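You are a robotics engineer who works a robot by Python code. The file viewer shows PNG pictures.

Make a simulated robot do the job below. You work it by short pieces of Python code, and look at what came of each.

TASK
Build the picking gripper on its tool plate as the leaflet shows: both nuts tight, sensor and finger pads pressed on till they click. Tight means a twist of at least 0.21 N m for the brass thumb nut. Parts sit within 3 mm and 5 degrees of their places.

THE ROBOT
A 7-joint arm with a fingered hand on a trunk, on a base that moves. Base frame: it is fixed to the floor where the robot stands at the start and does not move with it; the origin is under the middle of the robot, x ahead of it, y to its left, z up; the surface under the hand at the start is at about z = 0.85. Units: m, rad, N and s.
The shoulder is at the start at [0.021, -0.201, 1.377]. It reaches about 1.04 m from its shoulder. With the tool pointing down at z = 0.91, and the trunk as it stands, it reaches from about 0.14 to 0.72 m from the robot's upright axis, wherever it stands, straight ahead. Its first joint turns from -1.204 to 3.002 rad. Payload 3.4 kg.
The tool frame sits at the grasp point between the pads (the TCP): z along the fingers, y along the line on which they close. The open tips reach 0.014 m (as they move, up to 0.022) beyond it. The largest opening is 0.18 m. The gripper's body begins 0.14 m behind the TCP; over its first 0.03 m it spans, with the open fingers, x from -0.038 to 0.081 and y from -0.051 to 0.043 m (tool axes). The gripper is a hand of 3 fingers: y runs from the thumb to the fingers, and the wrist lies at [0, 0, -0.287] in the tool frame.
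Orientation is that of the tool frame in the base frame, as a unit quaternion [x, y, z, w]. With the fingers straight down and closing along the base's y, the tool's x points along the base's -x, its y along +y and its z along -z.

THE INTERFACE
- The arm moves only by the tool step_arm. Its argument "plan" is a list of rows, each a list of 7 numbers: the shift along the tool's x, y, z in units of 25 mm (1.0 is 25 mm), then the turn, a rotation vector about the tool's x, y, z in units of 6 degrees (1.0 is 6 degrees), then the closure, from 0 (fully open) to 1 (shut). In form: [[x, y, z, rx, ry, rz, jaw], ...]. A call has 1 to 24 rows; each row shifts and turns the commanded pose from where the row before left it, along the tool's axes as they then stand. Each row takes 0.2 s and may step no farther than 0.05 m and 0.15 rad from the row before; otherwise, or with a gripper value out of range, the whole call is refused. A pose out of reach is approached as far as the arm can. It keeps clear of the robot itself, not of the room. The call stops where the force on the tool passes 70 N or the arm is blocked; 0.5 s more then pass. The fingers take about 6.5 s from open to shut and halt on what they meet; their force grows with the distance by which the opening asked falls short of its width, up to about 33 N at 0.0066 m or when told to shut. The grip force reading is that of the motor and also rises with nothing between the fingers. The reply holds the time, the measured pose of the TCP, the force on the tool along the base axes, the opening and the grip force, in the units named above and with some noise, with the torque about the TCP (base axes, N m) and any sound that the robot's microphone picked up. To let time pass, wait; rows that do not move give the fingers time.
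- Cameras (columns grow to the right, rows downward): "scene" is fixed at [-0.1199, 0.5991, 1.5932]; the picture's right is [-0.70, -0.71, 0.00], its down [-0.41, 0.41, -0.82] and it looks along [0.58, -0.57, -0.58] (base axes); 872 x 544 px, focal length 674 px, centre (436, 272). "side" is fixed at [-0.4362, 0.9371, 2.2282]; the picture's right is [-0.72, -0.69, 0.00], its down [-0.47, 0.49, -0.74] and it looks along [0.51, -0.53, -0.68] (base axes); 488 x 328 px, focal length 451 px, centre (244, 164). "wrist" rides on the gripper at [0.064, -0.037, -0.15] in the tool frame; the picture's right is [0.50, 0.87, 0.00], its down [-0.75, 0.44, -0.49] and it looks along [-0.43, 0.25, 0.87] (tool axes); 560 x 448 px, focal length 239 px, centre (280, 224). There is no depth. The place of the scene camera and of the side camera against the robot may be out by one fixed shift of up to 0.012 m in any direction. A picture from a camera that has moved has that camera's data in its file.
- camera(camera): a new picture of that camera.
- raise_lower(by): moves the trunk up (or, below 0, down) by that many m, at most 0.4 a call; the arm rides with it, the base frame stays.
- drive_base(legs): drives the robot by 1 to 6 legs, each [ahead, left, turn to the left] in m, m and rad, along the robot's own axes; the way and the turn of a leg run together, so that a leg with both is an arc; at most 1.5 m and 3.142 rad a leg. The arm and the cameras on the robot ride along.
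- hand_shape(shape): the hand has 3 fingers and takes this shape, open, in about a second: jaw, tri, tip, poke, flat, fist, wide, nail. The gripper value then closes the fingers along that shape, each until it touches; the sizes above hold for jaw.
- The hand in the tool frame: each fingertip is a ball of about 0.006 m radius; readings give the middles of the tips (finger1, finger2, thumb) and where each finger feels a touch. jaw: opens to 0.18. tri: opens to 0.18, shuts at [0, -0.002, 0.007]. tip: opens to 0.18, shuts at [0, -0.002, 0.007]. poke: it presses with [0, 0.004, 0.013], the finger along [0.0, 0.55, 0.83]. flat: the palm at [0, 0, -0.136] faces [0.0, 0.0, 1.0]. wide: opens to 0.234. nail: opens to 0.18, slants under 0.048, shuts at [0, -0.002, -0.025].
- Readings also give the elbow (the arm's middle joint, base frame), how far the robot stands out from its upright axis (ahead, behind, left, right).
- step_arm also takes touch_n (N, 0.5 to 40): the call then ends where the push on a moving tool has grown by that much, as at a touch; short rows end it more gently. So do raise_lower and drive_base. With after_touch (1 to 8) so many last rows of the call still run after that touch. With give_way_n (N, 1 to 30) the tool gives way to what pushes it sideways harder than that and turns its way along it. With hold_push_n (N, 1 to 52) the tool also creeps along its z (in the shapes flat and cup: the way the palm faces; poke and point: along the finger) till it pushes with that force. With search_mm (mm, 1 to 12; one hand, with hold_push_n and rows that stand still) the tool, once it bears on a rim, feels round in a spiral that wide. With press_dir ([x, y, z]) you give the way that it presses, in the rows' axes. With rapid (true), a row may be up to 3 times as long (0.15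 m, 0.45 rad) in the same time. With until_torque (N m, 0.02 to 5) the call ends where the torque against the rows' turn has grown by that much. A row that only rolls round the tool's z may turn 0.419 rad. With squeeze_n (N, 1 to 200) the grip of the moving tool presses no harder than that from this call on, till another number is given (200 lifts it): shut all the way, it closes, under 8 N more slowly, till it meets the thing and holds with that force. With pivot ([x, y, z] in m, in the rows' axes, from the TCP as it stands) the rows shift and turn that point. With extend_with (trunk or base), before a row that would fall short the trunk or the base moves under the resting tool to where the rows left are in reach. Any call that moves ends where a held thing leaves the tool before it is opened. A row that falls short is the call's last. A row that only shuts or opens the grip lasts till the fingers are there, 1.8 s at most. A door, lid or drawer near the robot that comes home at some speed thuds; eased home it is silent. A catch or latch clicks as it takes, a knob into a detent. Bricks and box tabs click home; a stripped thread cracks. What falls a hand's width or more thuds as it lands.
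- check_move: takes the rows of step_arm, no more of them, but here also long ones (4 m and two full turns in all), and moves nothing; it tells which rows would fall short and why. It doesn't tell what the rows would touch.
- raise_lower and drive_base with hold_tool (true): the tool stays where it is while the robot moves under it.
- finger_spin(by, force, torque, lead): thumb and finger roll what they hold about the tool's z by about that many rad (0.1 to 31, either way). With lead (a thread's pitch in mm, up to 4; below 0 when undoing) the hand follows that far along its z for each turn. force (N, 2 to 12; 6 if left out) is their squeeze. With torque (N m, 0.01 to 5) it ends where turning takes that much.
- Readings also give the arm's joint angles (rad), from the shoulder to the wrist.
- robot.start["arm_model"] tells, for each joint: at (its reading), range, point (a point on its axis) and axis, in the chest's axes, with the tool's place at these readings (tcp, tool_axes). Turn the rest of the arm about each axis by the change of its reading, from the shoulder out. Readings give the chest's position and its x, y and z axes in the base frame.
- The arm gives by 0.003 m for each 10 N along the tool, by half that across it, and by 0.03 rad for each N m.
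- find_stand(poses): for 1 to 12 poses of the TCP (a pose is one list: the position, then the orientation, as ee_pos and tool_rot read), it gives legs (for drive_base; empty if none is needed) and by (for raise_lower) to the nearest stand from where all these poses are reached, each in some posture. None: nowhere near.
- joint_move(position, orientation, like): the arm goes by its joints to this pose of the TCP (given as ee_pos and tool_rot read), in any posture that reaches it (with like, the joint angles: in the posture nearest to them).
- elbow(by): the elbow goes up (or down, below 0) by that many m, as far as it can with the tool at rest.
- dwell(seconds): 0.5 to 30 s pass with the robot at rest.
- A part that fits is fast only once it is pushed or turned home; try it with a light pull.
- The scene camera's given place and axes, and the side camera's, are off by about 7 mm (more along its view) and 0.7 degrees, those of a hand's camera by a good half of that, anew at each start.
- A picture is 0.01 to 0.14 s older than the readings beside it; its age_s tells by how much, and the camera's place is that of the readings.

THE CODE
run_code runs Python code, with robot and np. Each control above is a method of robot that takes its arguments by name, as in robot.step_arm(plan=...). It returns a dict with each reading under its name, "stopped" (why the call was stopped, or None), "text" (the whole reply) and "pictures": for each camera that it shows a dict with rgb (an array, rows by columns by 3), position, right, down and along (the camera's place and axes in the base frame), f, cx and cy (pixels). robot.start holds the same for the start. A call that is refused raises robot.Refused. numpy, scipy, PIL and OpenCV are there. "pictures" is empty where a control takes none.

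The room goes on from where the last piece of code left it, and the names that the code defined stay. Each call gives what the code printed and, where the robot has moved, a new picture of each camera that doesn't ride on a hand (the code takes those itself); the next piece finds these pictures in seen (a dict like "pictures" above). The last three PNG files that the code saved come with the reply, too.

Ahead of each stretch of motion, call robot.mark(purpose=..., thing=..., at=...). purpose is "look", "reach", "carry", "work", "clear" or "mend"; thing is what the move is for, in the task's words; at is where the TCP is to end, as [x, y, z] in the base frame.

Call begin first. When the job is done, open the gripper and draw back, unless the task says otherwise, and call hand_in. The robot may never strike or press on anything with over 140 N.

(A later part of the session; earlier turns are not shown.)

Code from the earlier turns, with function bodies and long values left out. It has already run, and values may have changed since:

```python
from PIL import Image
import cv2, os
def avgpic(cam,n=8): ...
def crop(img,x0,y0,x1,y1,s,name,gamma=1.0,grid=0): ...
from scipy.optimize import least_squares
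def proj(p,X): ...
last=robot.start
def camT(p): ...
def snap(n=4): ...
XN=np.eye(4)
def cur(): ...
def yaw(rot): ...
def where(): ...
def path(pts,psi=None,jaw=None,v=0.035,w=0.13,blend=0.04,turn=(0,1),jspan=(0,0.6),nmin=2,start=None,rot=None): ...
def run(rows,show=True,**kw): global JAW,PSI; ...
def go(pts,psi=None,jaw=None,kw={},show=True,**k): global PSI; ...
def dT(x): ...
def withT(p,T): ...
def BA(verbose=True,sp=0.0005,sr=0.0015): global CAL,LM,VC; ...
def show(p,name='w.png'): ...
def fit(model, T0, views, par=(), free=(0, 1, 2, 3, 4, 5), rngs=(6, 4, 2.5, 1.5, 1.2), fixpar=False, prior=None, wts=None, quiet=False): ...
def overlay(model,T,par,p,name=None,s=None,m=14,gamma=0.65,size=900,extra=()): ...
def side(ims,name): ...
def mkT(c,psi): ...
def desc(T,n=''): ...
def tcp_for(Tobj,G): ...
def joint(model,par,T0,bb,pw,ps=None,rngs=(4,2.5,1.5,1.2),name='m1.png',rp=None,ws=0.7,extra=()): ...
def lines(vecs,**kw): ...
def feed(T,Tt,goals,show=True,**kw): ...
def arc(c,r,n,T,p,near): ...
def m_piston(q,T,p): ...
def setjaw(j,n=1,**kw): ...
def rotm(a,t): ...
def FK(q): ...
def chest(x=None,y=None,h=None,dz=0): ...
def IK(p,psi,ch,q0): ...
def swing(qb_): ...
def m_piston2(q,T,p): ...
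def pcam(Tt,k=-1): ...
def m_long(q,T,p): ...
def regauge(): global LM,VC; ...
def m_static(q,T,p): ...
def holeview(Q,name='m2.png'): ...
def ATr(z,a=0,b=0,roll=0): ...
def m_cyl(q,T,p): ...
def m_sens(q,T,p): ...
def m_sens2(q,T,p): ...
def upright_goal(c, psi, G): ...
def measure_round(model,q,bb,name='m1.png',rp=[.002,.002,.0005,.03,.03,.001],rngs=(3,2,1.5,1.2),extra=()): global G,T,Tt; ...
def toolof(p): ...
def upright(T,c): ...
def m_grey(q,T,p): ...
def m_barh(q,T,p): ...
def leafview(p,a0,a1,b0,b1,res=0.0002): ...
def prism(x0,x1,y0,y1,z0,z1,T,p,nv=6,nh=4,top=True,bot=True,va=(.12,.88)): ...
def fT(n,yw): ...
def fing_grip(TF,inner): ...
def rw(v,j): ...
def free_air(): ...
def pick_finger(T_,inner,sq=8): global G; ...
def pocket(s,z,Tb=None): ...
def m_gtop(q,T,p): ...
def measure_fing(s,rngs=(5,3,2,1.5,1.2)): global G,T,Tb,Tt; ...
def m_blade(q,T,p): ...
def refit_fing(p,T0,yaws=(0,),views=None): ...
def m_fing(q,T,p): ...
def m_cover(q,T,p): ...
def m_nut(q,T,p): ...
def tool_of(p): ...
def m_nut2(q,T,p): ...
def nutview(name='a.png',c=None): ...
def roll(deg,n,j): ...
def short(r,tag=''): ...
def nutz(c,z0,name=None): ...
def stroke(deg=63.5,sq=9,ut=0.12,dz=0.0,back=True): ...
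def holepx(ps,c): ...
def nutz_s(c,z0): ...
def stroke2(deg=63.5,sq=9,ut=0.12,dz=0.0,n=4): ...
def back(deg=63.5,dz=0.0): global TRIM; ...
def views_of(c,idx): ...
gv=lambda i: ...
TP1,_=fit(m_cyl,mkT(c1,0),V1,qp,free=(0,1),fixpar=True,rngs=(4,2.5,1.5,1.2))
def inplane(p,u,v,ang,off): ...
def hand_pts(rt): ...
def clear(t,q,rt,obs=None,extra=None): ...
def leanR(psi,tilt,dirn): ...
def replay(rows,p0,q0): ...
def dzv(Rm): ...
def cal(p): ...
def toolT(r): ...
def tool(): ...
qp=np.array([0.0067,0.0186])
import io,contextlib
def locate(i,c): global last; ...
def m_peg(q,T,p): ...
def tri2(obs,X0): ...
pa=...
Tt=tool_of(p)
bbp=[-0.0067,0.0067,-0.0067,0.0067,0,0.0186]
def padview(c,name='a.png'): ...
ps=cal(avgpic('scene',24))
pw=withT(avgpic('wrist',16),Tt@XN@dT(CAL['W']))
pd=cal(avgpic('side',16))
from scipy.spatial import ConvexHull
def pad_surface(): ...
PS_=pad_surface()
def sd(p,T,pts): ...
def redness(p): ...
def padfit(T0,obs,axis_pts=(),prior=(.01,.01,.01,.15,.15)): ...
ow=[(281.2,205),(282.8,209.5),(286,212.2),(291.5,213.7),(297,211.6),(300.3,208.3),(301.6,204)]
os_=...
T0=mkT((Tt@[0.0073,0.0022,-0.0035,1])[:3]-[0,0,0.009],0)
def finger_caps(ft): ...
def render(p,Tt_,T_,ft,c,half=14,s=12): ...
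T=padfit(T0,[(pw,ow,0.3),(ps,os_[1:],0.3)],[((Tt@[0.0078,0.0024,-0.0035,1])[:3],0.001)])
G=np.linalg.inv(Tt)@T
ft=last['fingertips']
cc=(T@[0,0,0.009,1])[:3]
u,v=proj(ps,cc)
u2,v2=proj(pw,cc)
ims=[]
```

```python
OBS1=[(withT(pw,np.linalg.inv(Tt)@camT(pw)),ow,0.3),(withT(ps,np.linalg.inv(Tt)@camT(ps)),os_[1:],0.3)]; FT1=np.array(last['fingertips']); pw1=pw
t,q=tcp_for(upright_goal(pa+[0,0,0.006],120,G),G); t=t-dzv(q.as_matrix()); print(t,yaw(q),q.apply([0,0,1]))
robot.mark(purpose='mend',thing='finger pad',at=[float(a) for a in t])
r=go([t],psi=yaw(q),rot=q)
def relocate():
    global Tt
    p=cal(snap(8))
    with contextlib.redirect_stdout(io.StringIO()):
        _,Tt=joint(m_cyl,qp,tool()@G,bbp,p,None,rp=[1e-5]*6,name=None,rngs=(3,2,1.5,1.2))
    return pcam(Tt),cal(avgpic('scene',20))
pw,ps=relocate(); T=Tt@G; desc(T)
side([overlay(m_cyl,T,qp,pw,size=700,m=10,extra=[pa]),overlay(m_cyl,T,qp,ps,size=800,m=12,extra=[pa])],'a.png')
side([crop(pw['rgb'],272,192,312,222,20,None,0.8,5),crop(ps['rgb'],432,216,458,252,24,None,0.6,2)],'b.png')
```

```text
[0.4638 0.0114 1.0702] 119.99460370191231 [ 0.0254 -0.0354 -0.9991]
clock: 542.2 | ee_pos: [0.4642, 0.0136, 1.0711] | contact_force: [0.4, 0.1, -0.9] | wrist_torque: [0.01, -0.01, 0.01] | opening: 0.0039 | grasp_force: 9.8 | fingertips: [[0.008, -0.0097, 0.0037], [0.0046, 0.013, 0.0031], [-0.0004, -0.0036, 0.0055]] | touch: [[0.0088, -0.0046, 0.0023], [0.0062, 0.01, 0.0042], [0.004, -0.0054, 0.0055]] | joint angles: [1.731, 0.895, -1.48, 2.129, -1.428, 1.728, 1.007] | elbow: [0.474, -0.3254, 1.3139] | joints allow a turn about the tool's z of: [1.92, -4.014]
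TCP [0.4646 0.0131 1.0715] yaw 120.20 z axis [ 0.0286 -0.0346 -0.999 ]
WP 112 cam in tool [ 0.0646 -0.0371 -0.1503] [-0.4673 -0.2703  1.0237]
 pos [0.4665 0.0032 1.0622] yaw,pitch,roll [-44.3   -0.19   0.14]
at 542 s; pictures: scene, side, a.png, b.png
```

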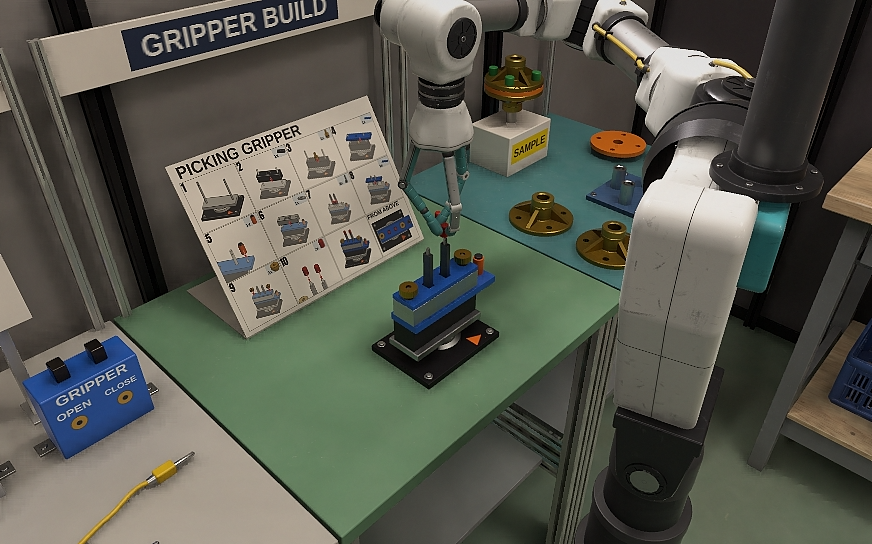

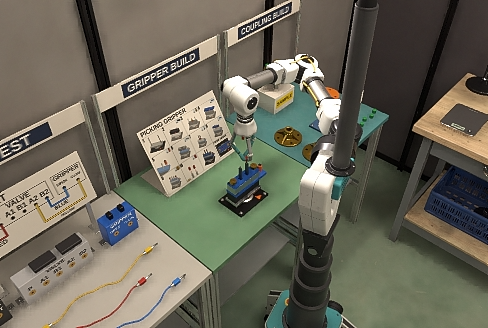

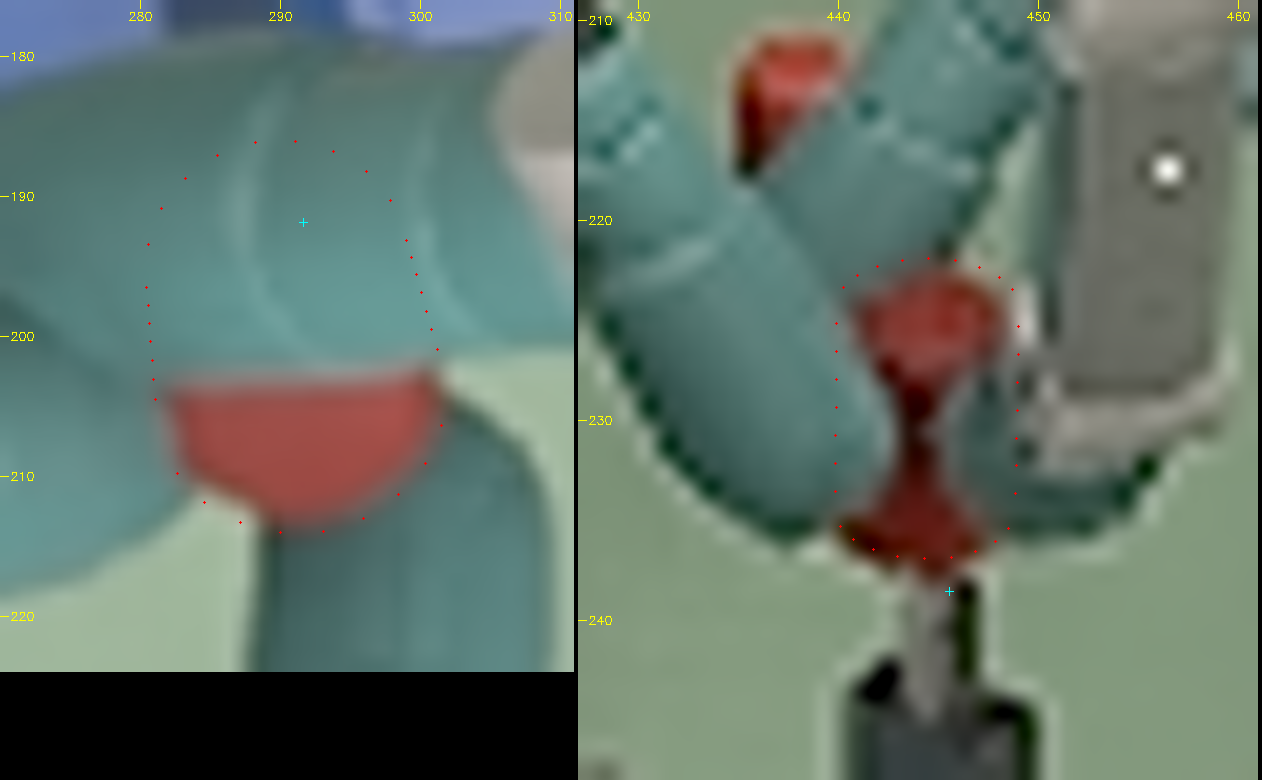

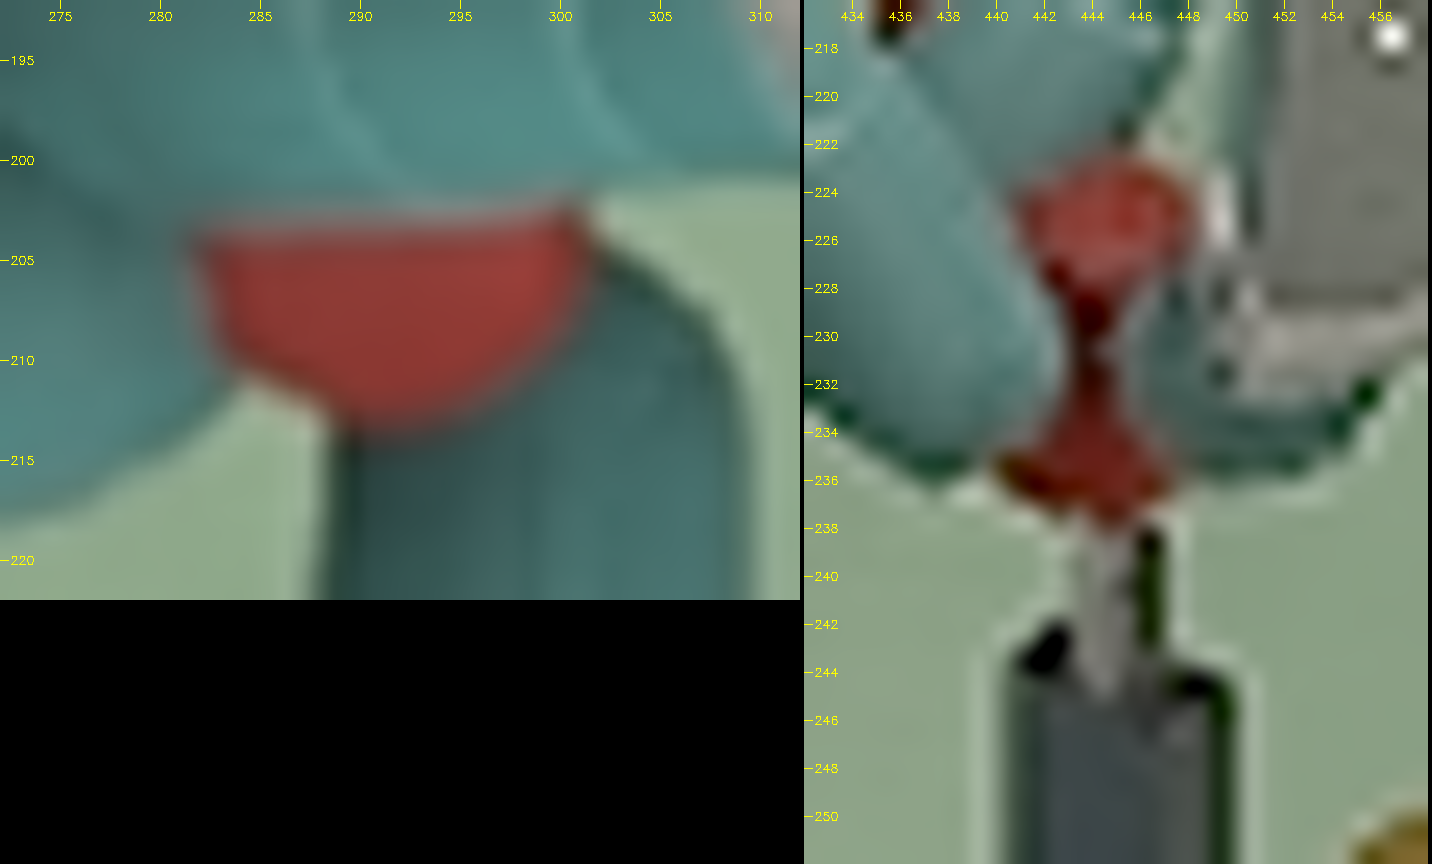

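```python
os2=np.array([(439.9,235.3),(441.2,236.6),(443,237.5),(446.3,237.2),(447.5,236.3),(445.8,222.5),(447.3,223.2),(448.5,225)])+[0.3,0]
obs=[(withT(p_,Tt@camT(p_)),o_,s_) for p_,o_,s_ in OBS1]+[(ps,os2,0.25)]
for qtry in ([0.0067,0.0186],[0.0065,0.0184]):
    qp=np.array(qtry); PS_=pad_surface()
    T=padfit(Tt@G,obs,[((Tt@[0.0078,0.0024,-0.0035,1])[:3],0.001)]); desc(T); print(T[:3,2],'bottom-peg',(T[:3,3]-pa)*1000)
G=np.linalg.inv(Tt)@T
```

```text
res [-0.4 -0.2 -0.3  0.5 -0.7 -0.3  0.1  1.5  2.4  1.9 -0.1 -0.6  0.4  0.7 -0.1  0.2  1.5  1.  -0.4 -0.1 -0.6 -1.1 -0.7  1.5  0.  -0.  -0.  -0.1 -0.2]
sd [0.6406 0.3606 0.2057 1.2784 2.7429]
 pos [0.4665 0.0028 1.0617] yaw,pitch,roll [-44.29  -2.11  -0.61]
[-0.0189  0.0332  0.9993] bottom-peg [1.1724 1.0883 6.5055]
res [ 0.8  0.2 -0.5  0.2 -0.8  0.   1.   2.   2.8  2.  -0.2 -0.7  0.6  1.1  0.2  0.6  1.9  1.4  0.   0.6  0.  -0.8 -0.5  1.6 -0.  -0.  -0.  -0.  -0.1]
sd [0.6583 0.3754 0.2137 1.3571 2.8608]
 pos [0.4662 0.0032 1.062 ] yaw,pitch,roll [-44.3   -0.95   0.06]
[-0.0126  0.0108  0.9999] bottom-peg [0.869  1.5413 6.7598]
at 542 s; pictures: none, as the robot has not moved
```

```python
qp=np.array([0.0067,0.0188]); PS_=pad_surface()
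T=padfit(Tt@G,obs,[((Tt@[0.0078,0.0024,-0.0035,1])[:3],0.001)]); G=np.linalg.inv(Tt)@T; e=T[:3,3]-pa; print(e*1000,T[:3,2])
robot.mark(purpose='work',thing='finger pad',at=[0.4635,0.012,1.055])
r=lines([[-e[0]*0.8,-e[1]*0.8,-0.002],[0,0,-0.002],[0,0,-0.001]],touch_n=2.5)
pw,ps=relocate(); T=Tt@G; print('bottom-peg',(T[:3,3]-pa)*1000)
side([overlay(m_cyl,T,qp,pw,size=700,m=10,extra=[pa]),overlay(m_cyl,T,qp,ps,size=800,m=12,extra=[pa])],'a.png')
```

```text
res [-0.4 -0.2 -0.3  0.5 -0.7 -0.3  0.1  1.2  2.2  1.8 -0.1 -0.7  0.3  0.6 -0.2  0.   1.4  0.9 -0.5 -0.4 -0.8 -1.  -0.8  1.5  0.  -0.  -0.  -0.1 -0.1]
sd [0.6299 0.3611 0.2093 1.261  2.6994]
[1.1492 1.126  6.429 ] [-0.0126  0.0291  0.9995]
clock: 543.1 | ee_pos: [0.4649, 0.0133, 1.0659] | contact_force: [0.4, 0.5, 0.1] | wrist_torque: [-0.01, 0.0, 0.0] | opening: 0.0039 | grasp_force: 9.6 | fingertips: [[0.008, -0.0097, 0.0037], [0.0046, 0.013, 0.0031], [-0.0004, -0.0036, 0.0055]] | touch: [[0.01, -0.0053, 0.0025], [0.0058, 0.0096, 0.0033], [0.0036, -0.0039, 0.0057]] | joint angles: [1.723, 0.897, -1.484, 2.135, -1.436, 1.723, 1.009] | elbow: [0.4737, -0.3273, 1.3117] | joints allow a turn about the tool's z of: [1.92, -4.014]
WP 113 cam in tool [ 0.0645 -0.0361 -0.1493] [-0.4656 -0.2719  1.0241]
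bottom-peg [0.51   0.755  0.7577]
at 543 s; pictures: scene, side, a.png
```

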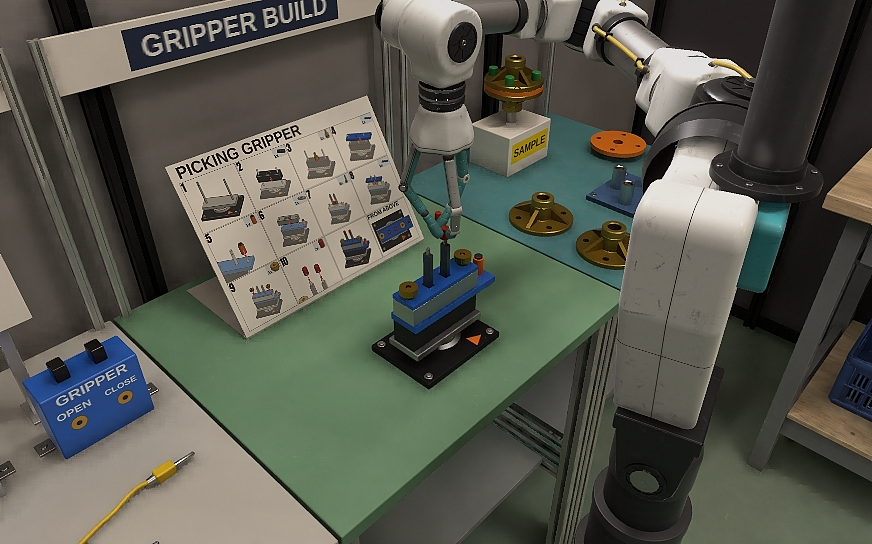

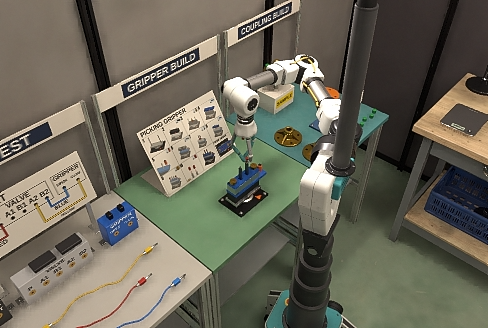

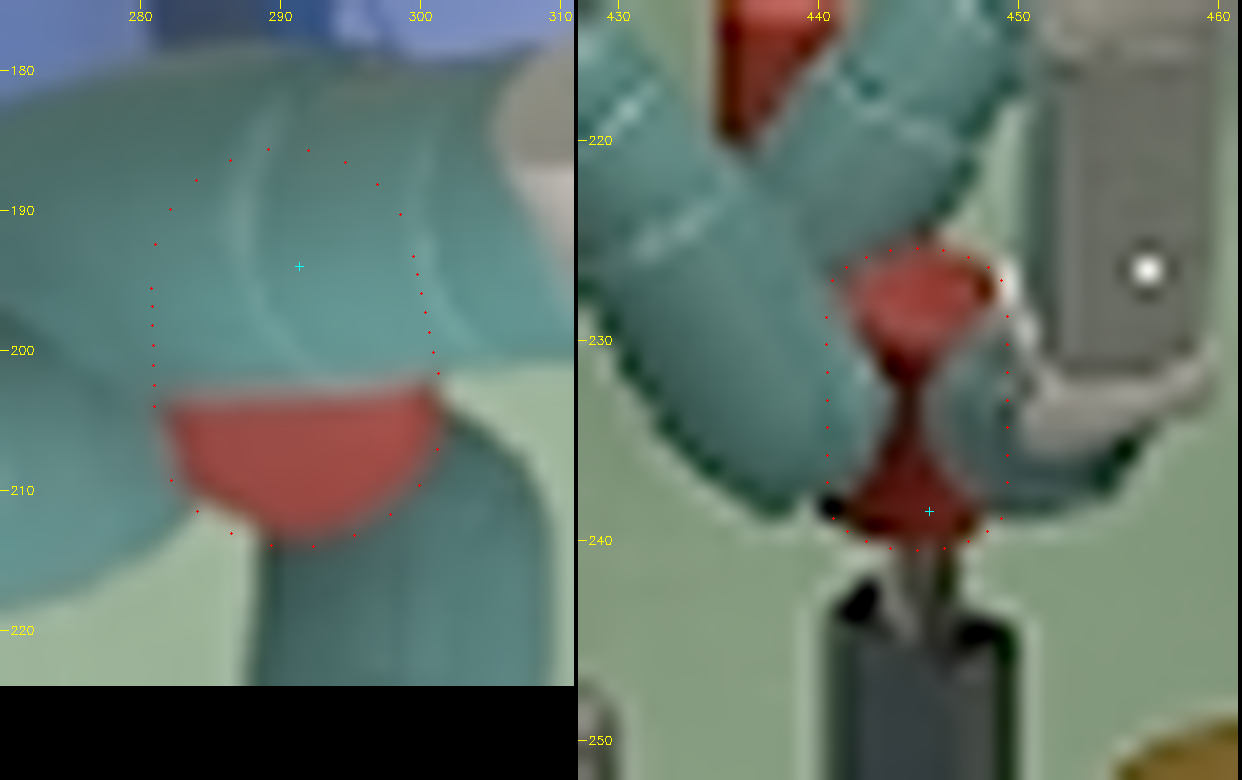

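```python
r=lines([[-0.0005,-0.0007,0]]+[[0,0,-0.0008]]*4+[[0,0,-0.001]]*6,touch_n=3)
pw,ps=relocate(); T=Tt@G; print('bottom-peg',(T[:3,3]-pa)*1000)
side([overlay(m_cyl,T,qp,pw,size=700,m=10,extra=[pa]),overlay(m_cyl,T,qp,ps,size=800,m=12,extra=[pa])],'a.png')
```

```text
clock: 545.5 | ee_pos: [0.4639, 0.0124, 1.0577] | contact_force: [-0.9, 0.5, 1.4] | wrist_torque: [-0.05, 0.01, -0.01] | opening: 0.0041 | grasp_force: 10.1 | fingertips: [[0.008, -0.0097, 0.0037], [0.0046, 0.013, 0.0031], [-0.0004, -0.0036, 0.0055]] | touch: [[0.0086, -0.0049, 0.0022], [0.0061, 0.0086, 0.0036], [0.0035, -0.0041, 0.0047]] | joint angles: [1.728, 0.902, -1.511, 2.145, -1.447, 1.7, 1.011] | elbow: [0.4731, -0.329, 1.3098] | joints allow a turn about the tool's z of: [1.92, -4.014]
WP 114 cam in tool [ 0.0641 -0.0353 -0.1497] [-0.4639 -0.2708  1.0235]
bottom-peg [-0.6828 -0.0982 -7.2803]
at 545 s; pictures: scene, side, a.png
```

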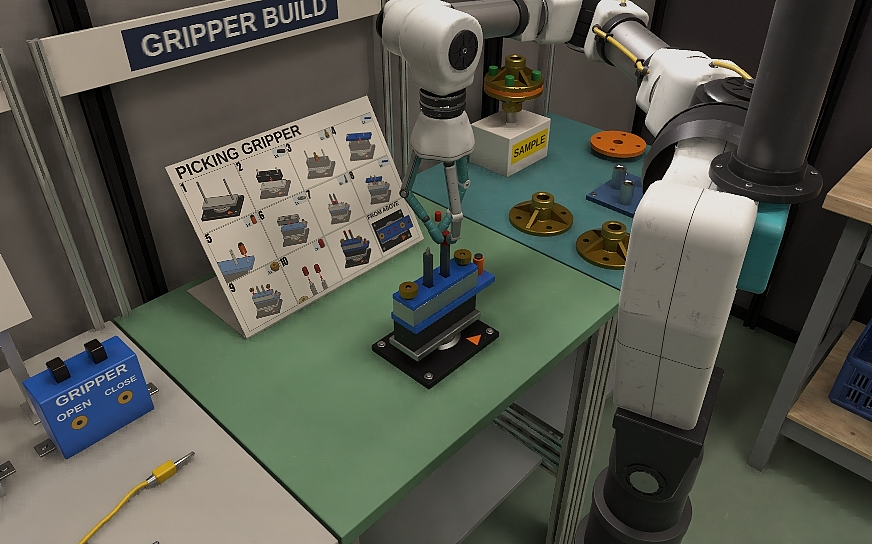

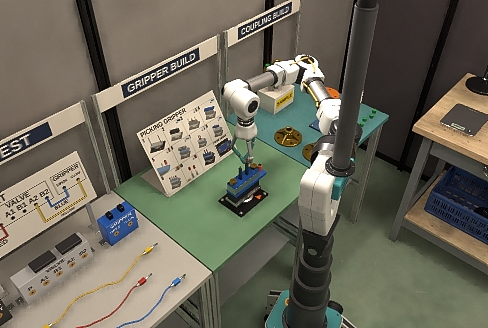

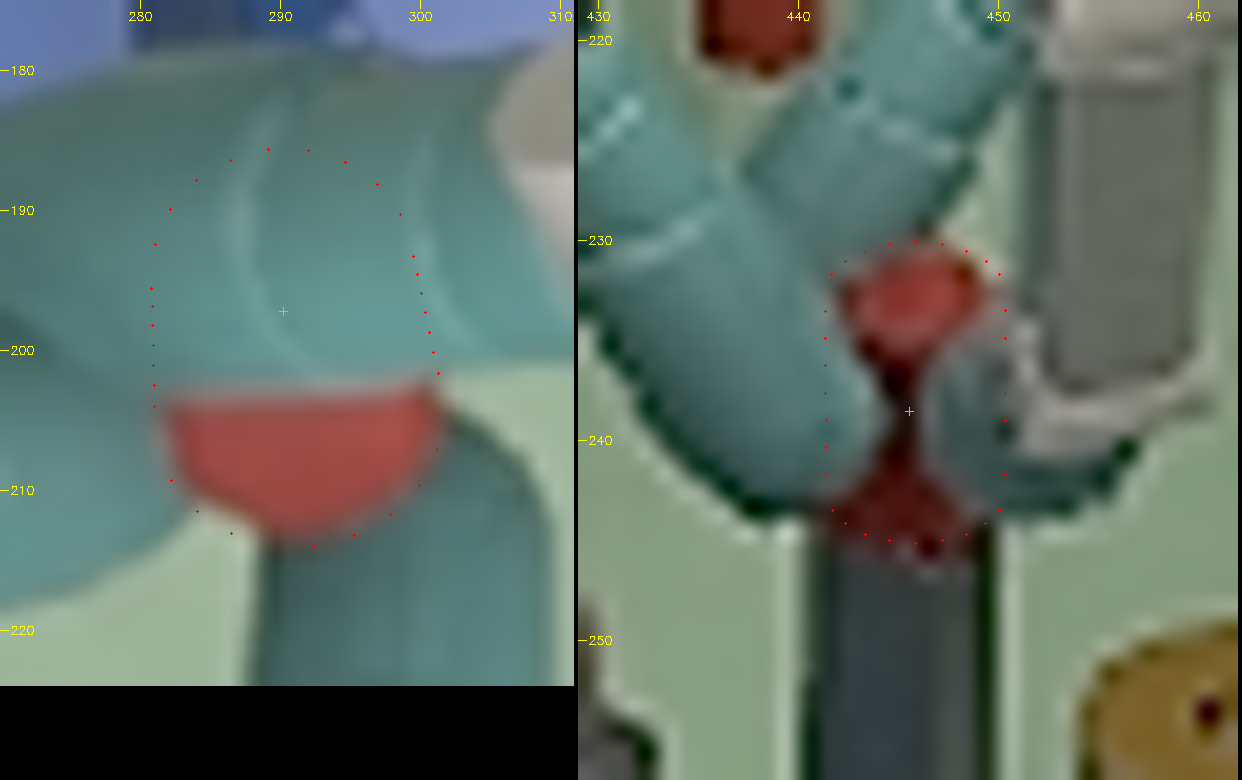

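```python
def heard(r): return [l for l in r['text'].split('\n') if any(w in l for w in ('sound','heard','snap','click','crack','thud'))]
for n in (3,1,1,1,1):
    r=lines([[0,0,-0.0009]]*n,touch_n=14,show=False); short(r); print(heard(r))
    if heard(r) or r['stopped'] or r['contact_force'][2]>14: break
pw,ps=relocate(); T=Tt@G; print('bottom-peg',(T[:3,3]-pa)*1000); print(r['fingertips'])
side([overlay(m_cyl,T,qp,pw,size=700,m=10,extra=[pa]),overlay(m_cyl,T,qp,ps,size=800,m=12,extra=[pa])],'a.png')
```

```text
t 546.8 yaw 120.2 [0.4644 0.0117 1.0549] F [0.3, 0.8, 4.7] Tz -0.08 op 0.0047 gf 13.9 touch  ['heard: snap']
['heard: snap']
WP 115 cam in tool [ 0.0634 -0.0361 -0.1508] [-0.4658 -0.2729  1.023 ]
bottom-peg [-0.561  -0.3845 -9.5948]
[[0.008, -0.0097, 0.0037], [0.0059, 0.0127, 0.0036], [0.0002, -0.0027, 0.0037]]
at 547 s; pictures: scene, side, a.png
```

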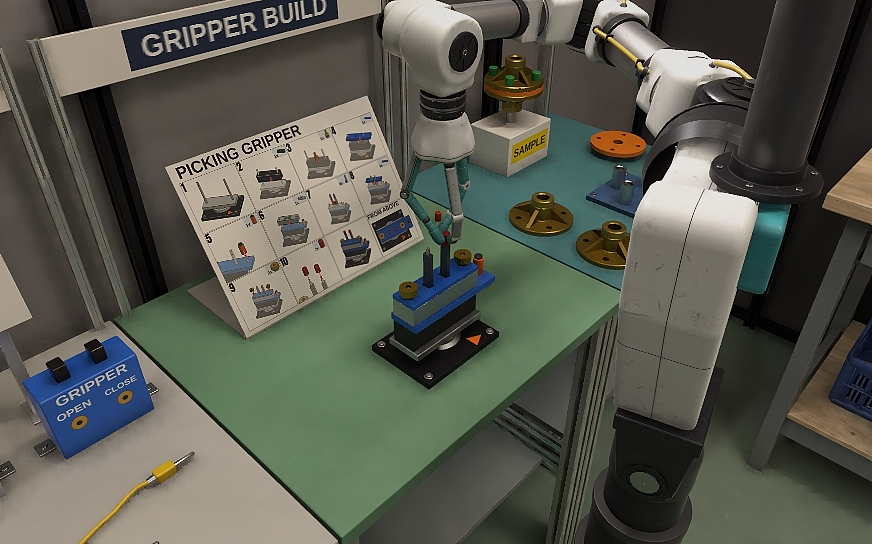

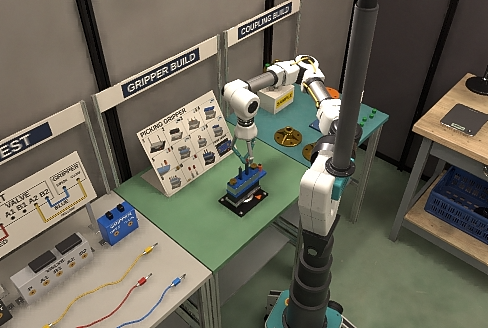

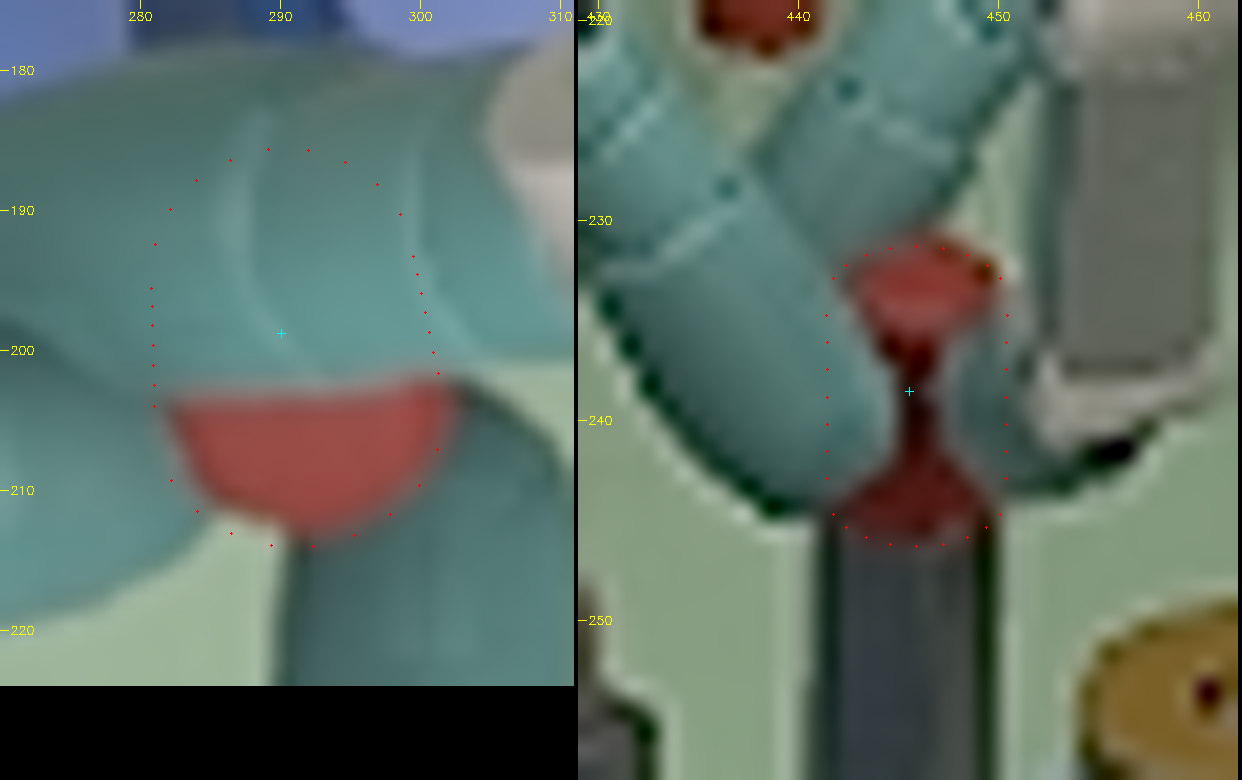

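```python
def lightpull():
    up=0
    for n in (3,1,1,1):
        r=lines([[0,0,0.001]]*n,show=False); up+=n*0.001; short(r)
        if r['contact_force'][2]<-1.5 or r['stopped']: break
    return up
up=lightpull()
pw,ps=relocate(); T=Tt@G; print('bottom-peg',(T[:3,3]-pa)*1000); print(last['fingertips'])
side([overlay(m_cyl,T,qp,pw,size=700,m=10,extra=[pa]),overlay(m_cyl,T,qp,ps,size=800,m=12,extra=[pa])],'a.png')
```

```text
t 547.5 yaw 120.2 [0.4637 0.0108 1.0556] F [0.2, 1.8, 2.1] Tz -0.03 op 0.0046 gf 13.9 touch  []
 t 548.0 yaw 120.2 [0.4638 0.0112 1.056 ] F [0.4, -0.5, -0.4] Tz -0.02 op 0.0044 gf 10.1 touch  []
 t 548.5 yaw 120.2 [0.4637 0.0116 1.056 ] F [0.3, 0.3, -1.5] Tz 0.03 op 0.0042 gf 10.2 touch  []
 t 549.3 yaw 120.2 [0.4639 0.012  1.0573] F [0.6, 0.6, -4.0] Tz -0.01 op 0.0041 gf 13.9 touch  []
WP 116 cam in tool [ 0.0642 -0.0361 -0.1504] [-0.4667 -0.2696  1.0246]
bottom-peg [-0.4806 -0.6882 -7.1046]
[[0.008, -0.0097, 0.0037], [0.0049, 0.0119, 0.0041], [-0.0001, -0.0021, 0.0045]]
at 549 s; pictures: scene, side, a.png
```

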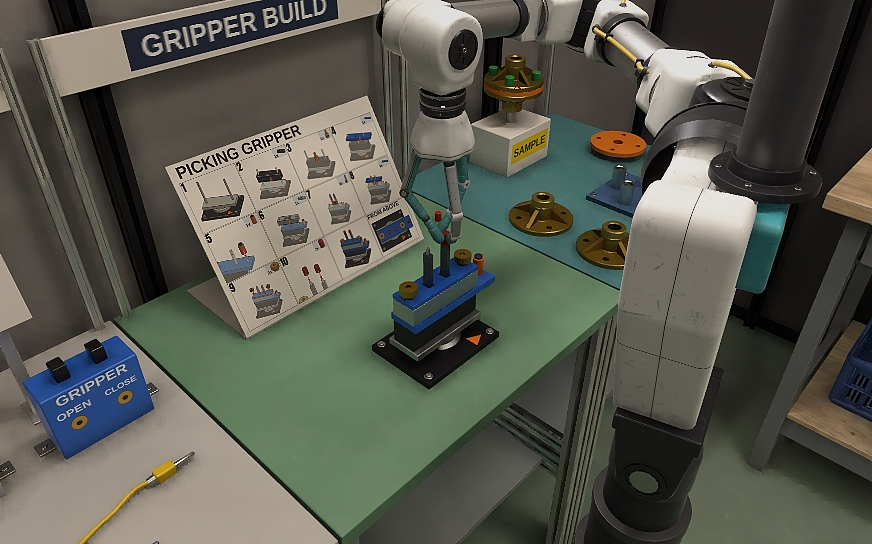

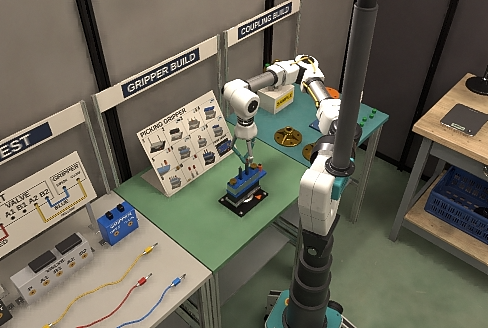

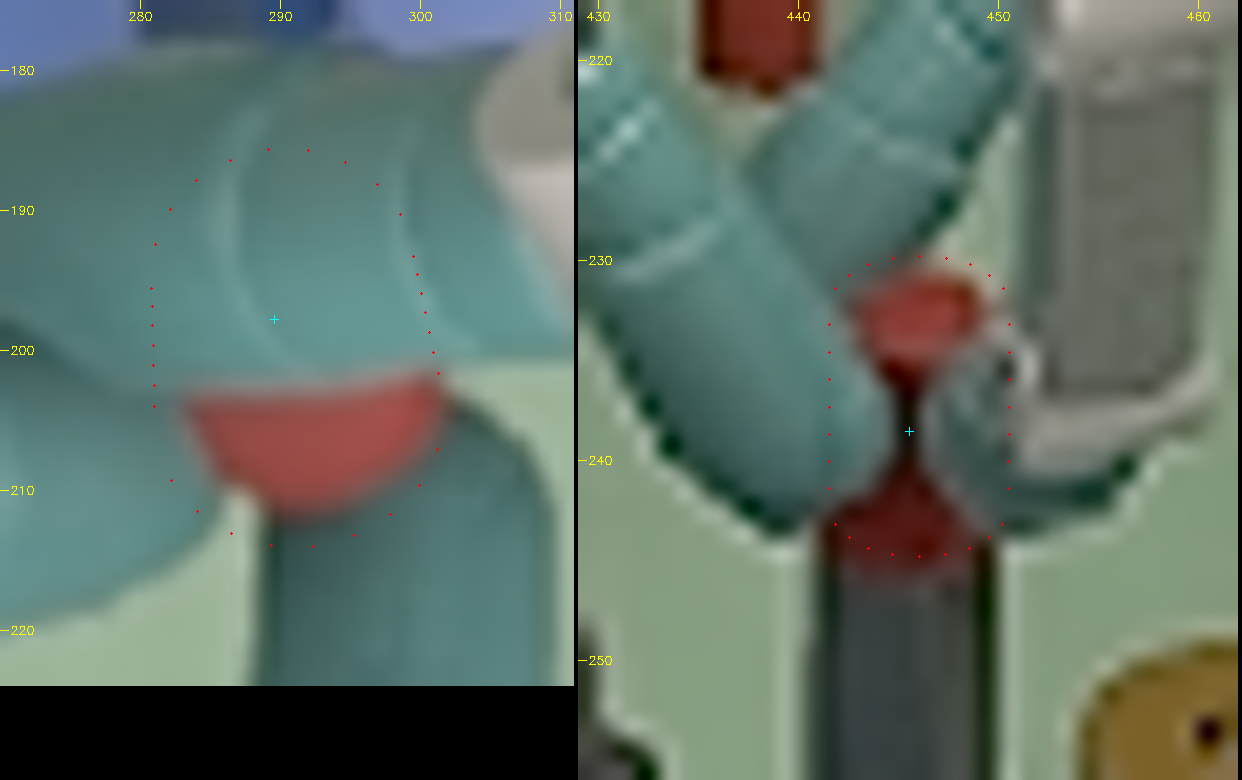

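```python
robot.mark(purpose='clear',thing='finger pad',at=[0.465,0.002,1.09])
rows=[[0,0,0.0022/0.025,0,0,0,1.0]]+[[0.0082/4/0.025,0.0034/4/0.025,0,0,0,0,0.82]]*4+[[0,0,0,0,0,0,0.82]]
r=run(rows)
pw,ps=relocate()
Tq=mkT(pa-[0,0,0.0093],0)
side([overlay(m_cyl,Tq,qp,pw,size=700,m=22),overlay(m_cyl,Tq,qp,ps,size=800,m=16)],'a.png')
c=TP1[:3,3]; p0,q0=cur(); PSI=120
wps=[[p0[0],p0[1],1.10],[c[0]-0.01,c[1],1.0],[c[0],c[1],0.902]]
rows=path(wps,psi=122,jaw=0.82,v=0.03,blend=[0.025,0.07],turn=(0.15,0.8)); print(len(rows))
print(robot.check_move(plan=rows+[[0,0,0.034/0.025,0,0,0,0.82]])['text'])
```

```text
clock: 550.6 | ee_pos: [0.4646, 0.0033, 1.0571] | contact_force: [-0.1, 0.1, 0.0] | wrist_torque: [-0.01, 0.01, -0.03] | opening: 0.0318 | grasp_force: 0.0 | fingertips: [[0.0191, 0.0111, 0.0076], [-0.02, 0.0112, 0.0069], [-0.0002, -0.023, 0.0063]] | joint angles: [1.724, 0.929, -1.506, 2.152, -1.447, 1.705, 0.991] | elbow: [0.4712, -0.3341, 1.3094] | joints allow a turn about the tool's z of: [1.92, -4.014]
WP 117 cam in tool [ 0.0643 -0.0372 -0.1509] [-0.4686 -0.2693  1.0241]
19
every row is in reach
fingertips at the last pose, as now bent (base frame): [[0.743, -0.282, 0.862], [0.722, -0.249, 0.862], [0.761, -0.248, 0.862]]
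at 551 s; pictures: scene, side, a.png
```

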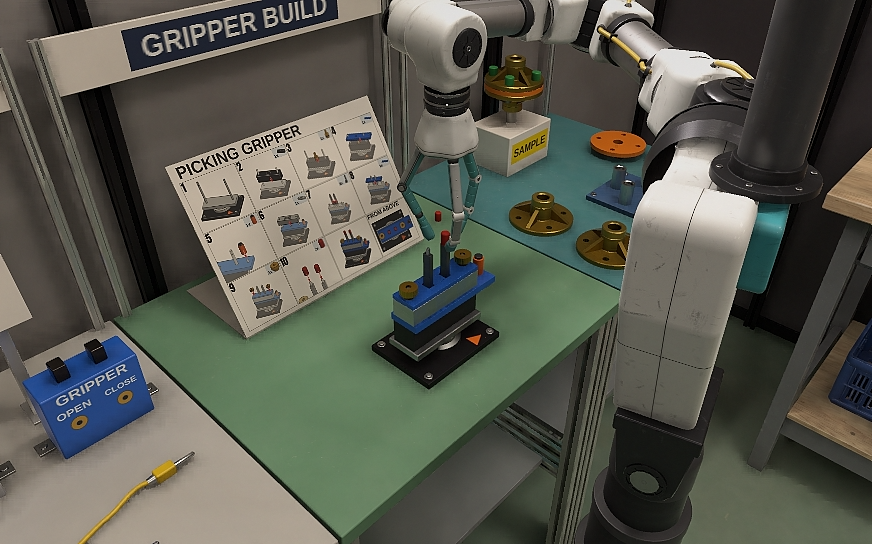

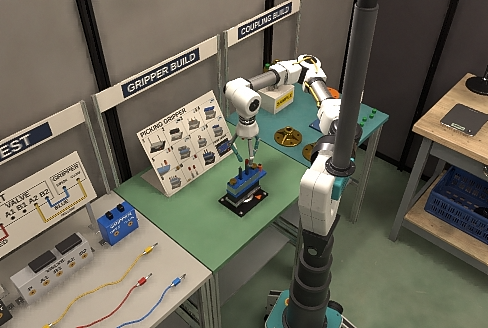

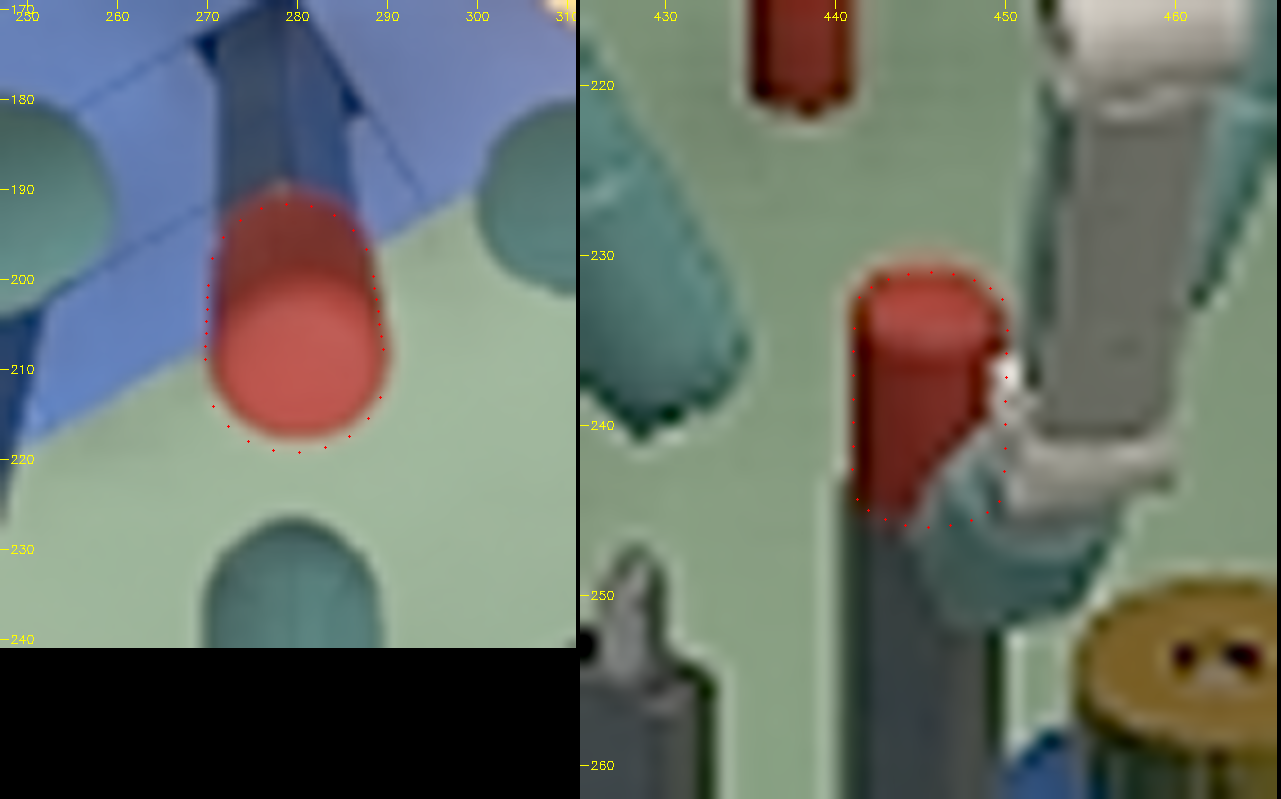

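```python
robot.mark(purpose='reach',thing='finger pad',at=[float(c[0]),float(c[1]),0.868])
r=run(rows,squeeze_n=7.5); PSI=122; where()
p=cal(snap()); show(p)
Tp,_=fit(m_cyl,TP1,[p],qp,free=(0,1),fixpar=True,rngs=(5,4,2.5,1.5,1.2)); Tt=tool_of(p); print(Tt[:3,3],Tp[:3,3]-Tt[:3,3],free_air())
overlay(m_cyl,Tp,qp,p,'a.png',size=600,m=28)
```

```text
clock: 554.9 | ee_pos: [0.7439, -0.2619, 0.9031] | contact_force: [0.0, -0.2, -0.1] | wrist_torque: [0.01, 0.01, 0.0] | opening: 0.0318 | grasp_force: 0.1 | fingertips: [[0.0191, 0.0111, 0.0076], [-0.02, 0.0112, 0.0069], [-0.0002, -0.023, 0.0063]] | joint angles: [1.454, 1.148, -1.576, 1.194, -1.583, 1.424, -0.218] | elbow: [0.4195, -0.4019, 1.2454] | joints allow a turn about the tool's z of: [3.142, -2.618]
TCP [ 0.7422 -0.2624  0.9025] yaw 121.82 z axis [-0.0001 -0.0028 -1.    ]
WP 118 cam in tool [ 0.0636 -0.0355 -0.1494] [-0.4668 -0.2686  1.022 ]
fit: n 32 med 0.16 par 
[ 0.7422 -0.2625  0.9025] [ 0.0002  0.0023 -0.045 ] True
at 555 s; pictures: scene, side, w.png, a.png
```

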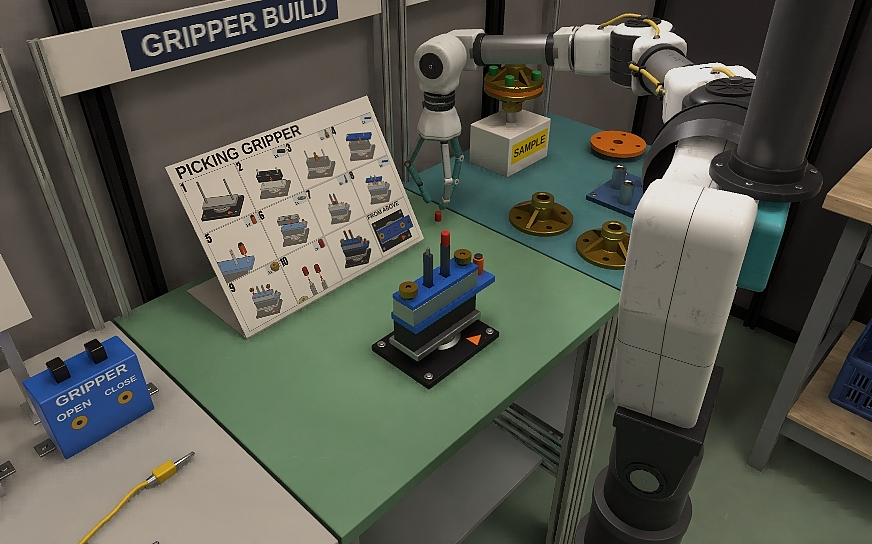

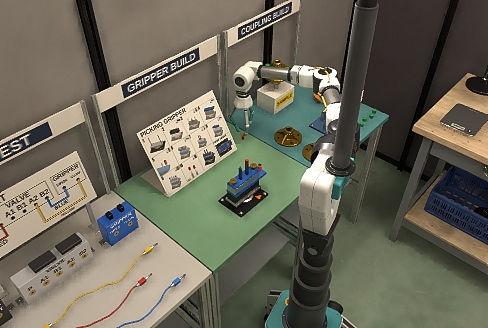

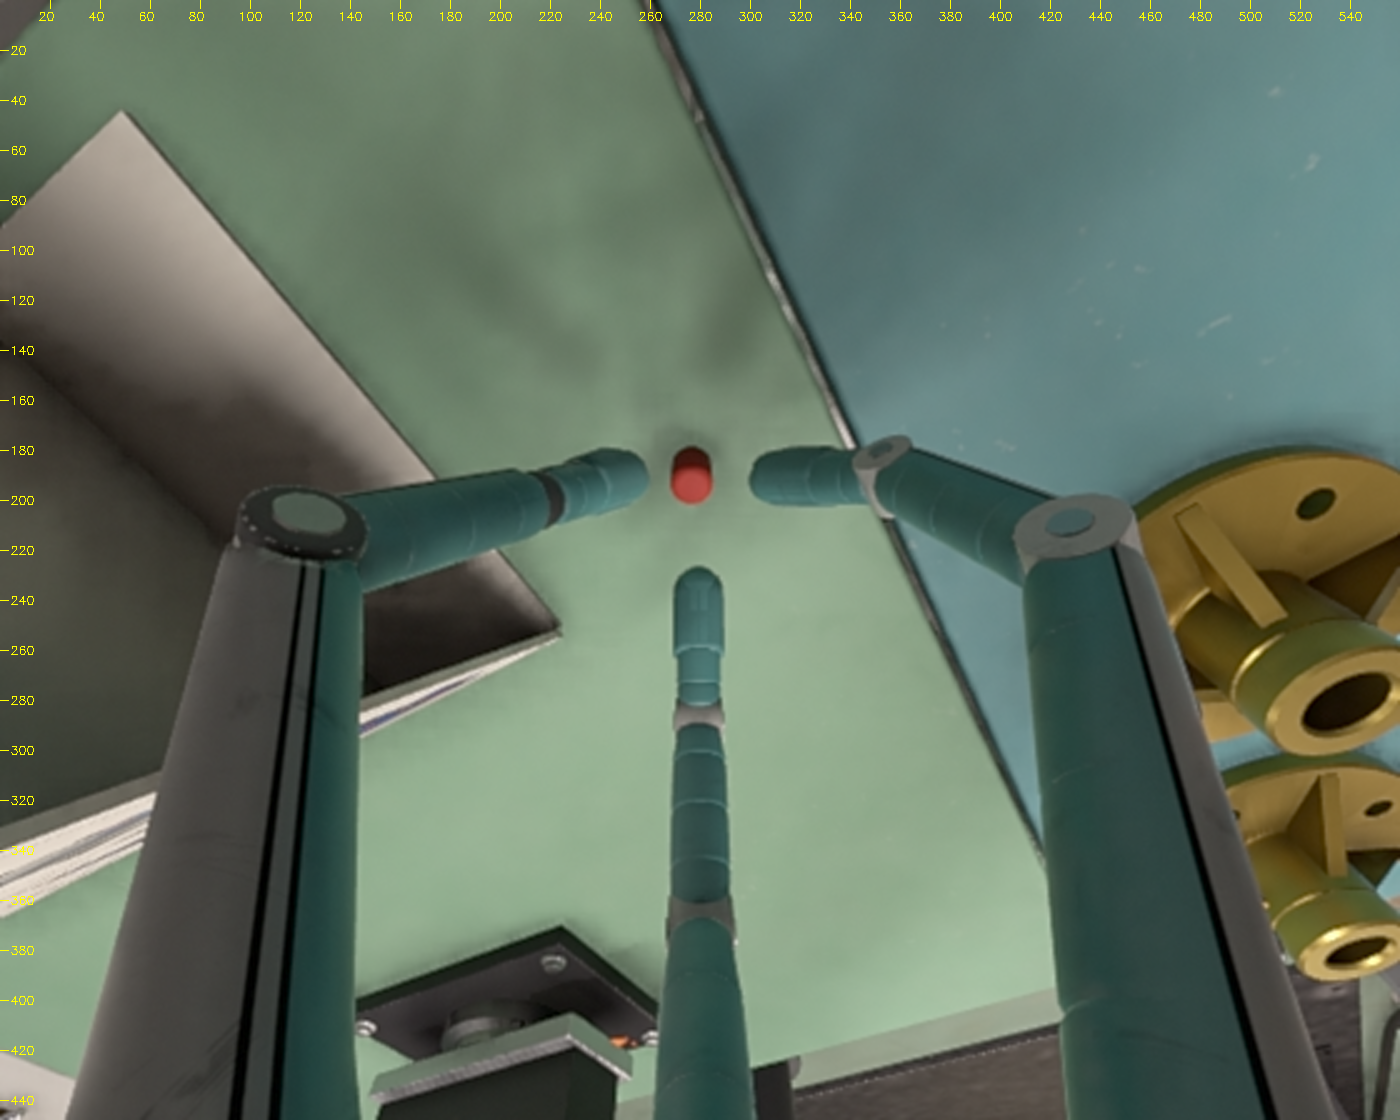

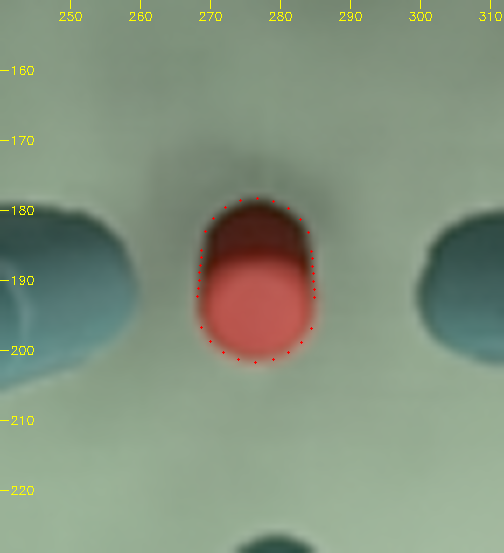

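```python
d=Tp[:3,3]-(Tt@[-0.0005,0,0,1])[:3]; dz=0.8685-0.9028
r=lines([[d[0]/2,d[1]/2,dz*0.2]]*2+[[0,0,dz*0.15]]*4,touch_n=3)
p=cal(snap()); Tp,_=fit(m_cyl,Tp,[p],qp,free=(0,1),fixpar=True,rngs=(4,2.5,1.5)); Tt=tool_of(p); e=(np.linalg.inv(Tt)@Tp)[:3,3]; print(e,Tt[:3,3])
if free_air() and abs((Tt[2,3]+r['ee_pos'][2])/2-0.8685)<0.0018 and np.linalg.norm(e[:2]-[-0.0005,0])<0.0015:
    r=setjaw(1.0,1,squeeze_n=7.5)
    p=cal(snap()); Tt=tool_of(p)
    Tp,_=fit(m_cyl,Tp,[p],qp,free=(0,1,3,4),fixpar=True,rngs=(3,2.5,1.5,1.2),prior=[.002,.002,.05,.05]); desc(Tp); G=np.linalg.inv(Tt)@Tp; print(G)
ps=cal(avgpic('scene',8))
side([overlay(m_cyl,Tp,qp,p,size=600,m=20),overlay(m_cyl,Tp,qp,ps,size=600,m=14)],'a.png')
```

```text
clock: 556.9 | ee_pos: [0.7431, -0.2582, 0.8671] | contact_force: [0.8, 0.8, 0.9] | wrist_torque: [-0.01, 0.02, -0.03] | opening: 0.0318 | grasp_force: 0.1 | fingertips: [[0.0191, 0.0111, 0.0076], [-0.02, 0.0112, 0.0069], [-0.0002, -0.023, 0.0063]] | joint angles: [1.393, 1.129, -1.583, 1.171, -1.583, 1.358, -0.222] | elbow: [0.4204, -0.3999, 1.2342] | joints allow a turn about the tool's z of: [3.142, -2.618]
WP 119 cam in tool [ 0.0651 -0.0365 -0.1508] [-0.4666 -0.2723  1.0214]
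fit: n 32 med 0.12 par 
[0.0001 0.0004 0.0105] [ 0.7431 -0.259   0.868 ]
clock: 558.3 | ee_pos: [0.7431, -0.2583, 0.867] | contact_force: [-0.7, 0.6, 0.2] | mean force: [0.25, -0.01, -0.02] | wrist_torque: [0.01, -0.03, -0.03] | opening: 0.0112 | grasp_force: 7.2 | fingertips: [[0.0093, 0.0057, 0.0069], [-0.01, 0.0067, 0.0069], [-0.0005, -0.0102, 0.0059]] | touch: [[0.0059, 0.0045, 0.0061], [-0.0062, 0.0038, 0.0054], [-0.0011, -0.0058, 0.006]] | joint angles: [1.393, 1.129, -1.583, 1.171, -1.583, 1.356, -0.222] | elbow: [0.4204, -0.3999, 1.2342] | joints allow a turn about the tool's z of: [3.142, -2.618]
WP 120 cam in tool [ 0.0652 -0.0364 -0.1508] [-0.4664 -0.2724  1.0212]
fit: n 28 med 0.22 par 
 pos [ 0.7441 -0.2585  0.8575] yaw,pitch,roll [ -0.07 -12.77   0.61]
[[ 0.5148 -0.8504 -0.1084 -0.0001]
 [-0.8283 -0.526   0.1927 -0.0012]
 [-0.2209 -0.0094 -0.9753  0.0104]
 [ 0.      0.      0.      1.    ]]
at 558 s; pictures: scene, side, a.png
```

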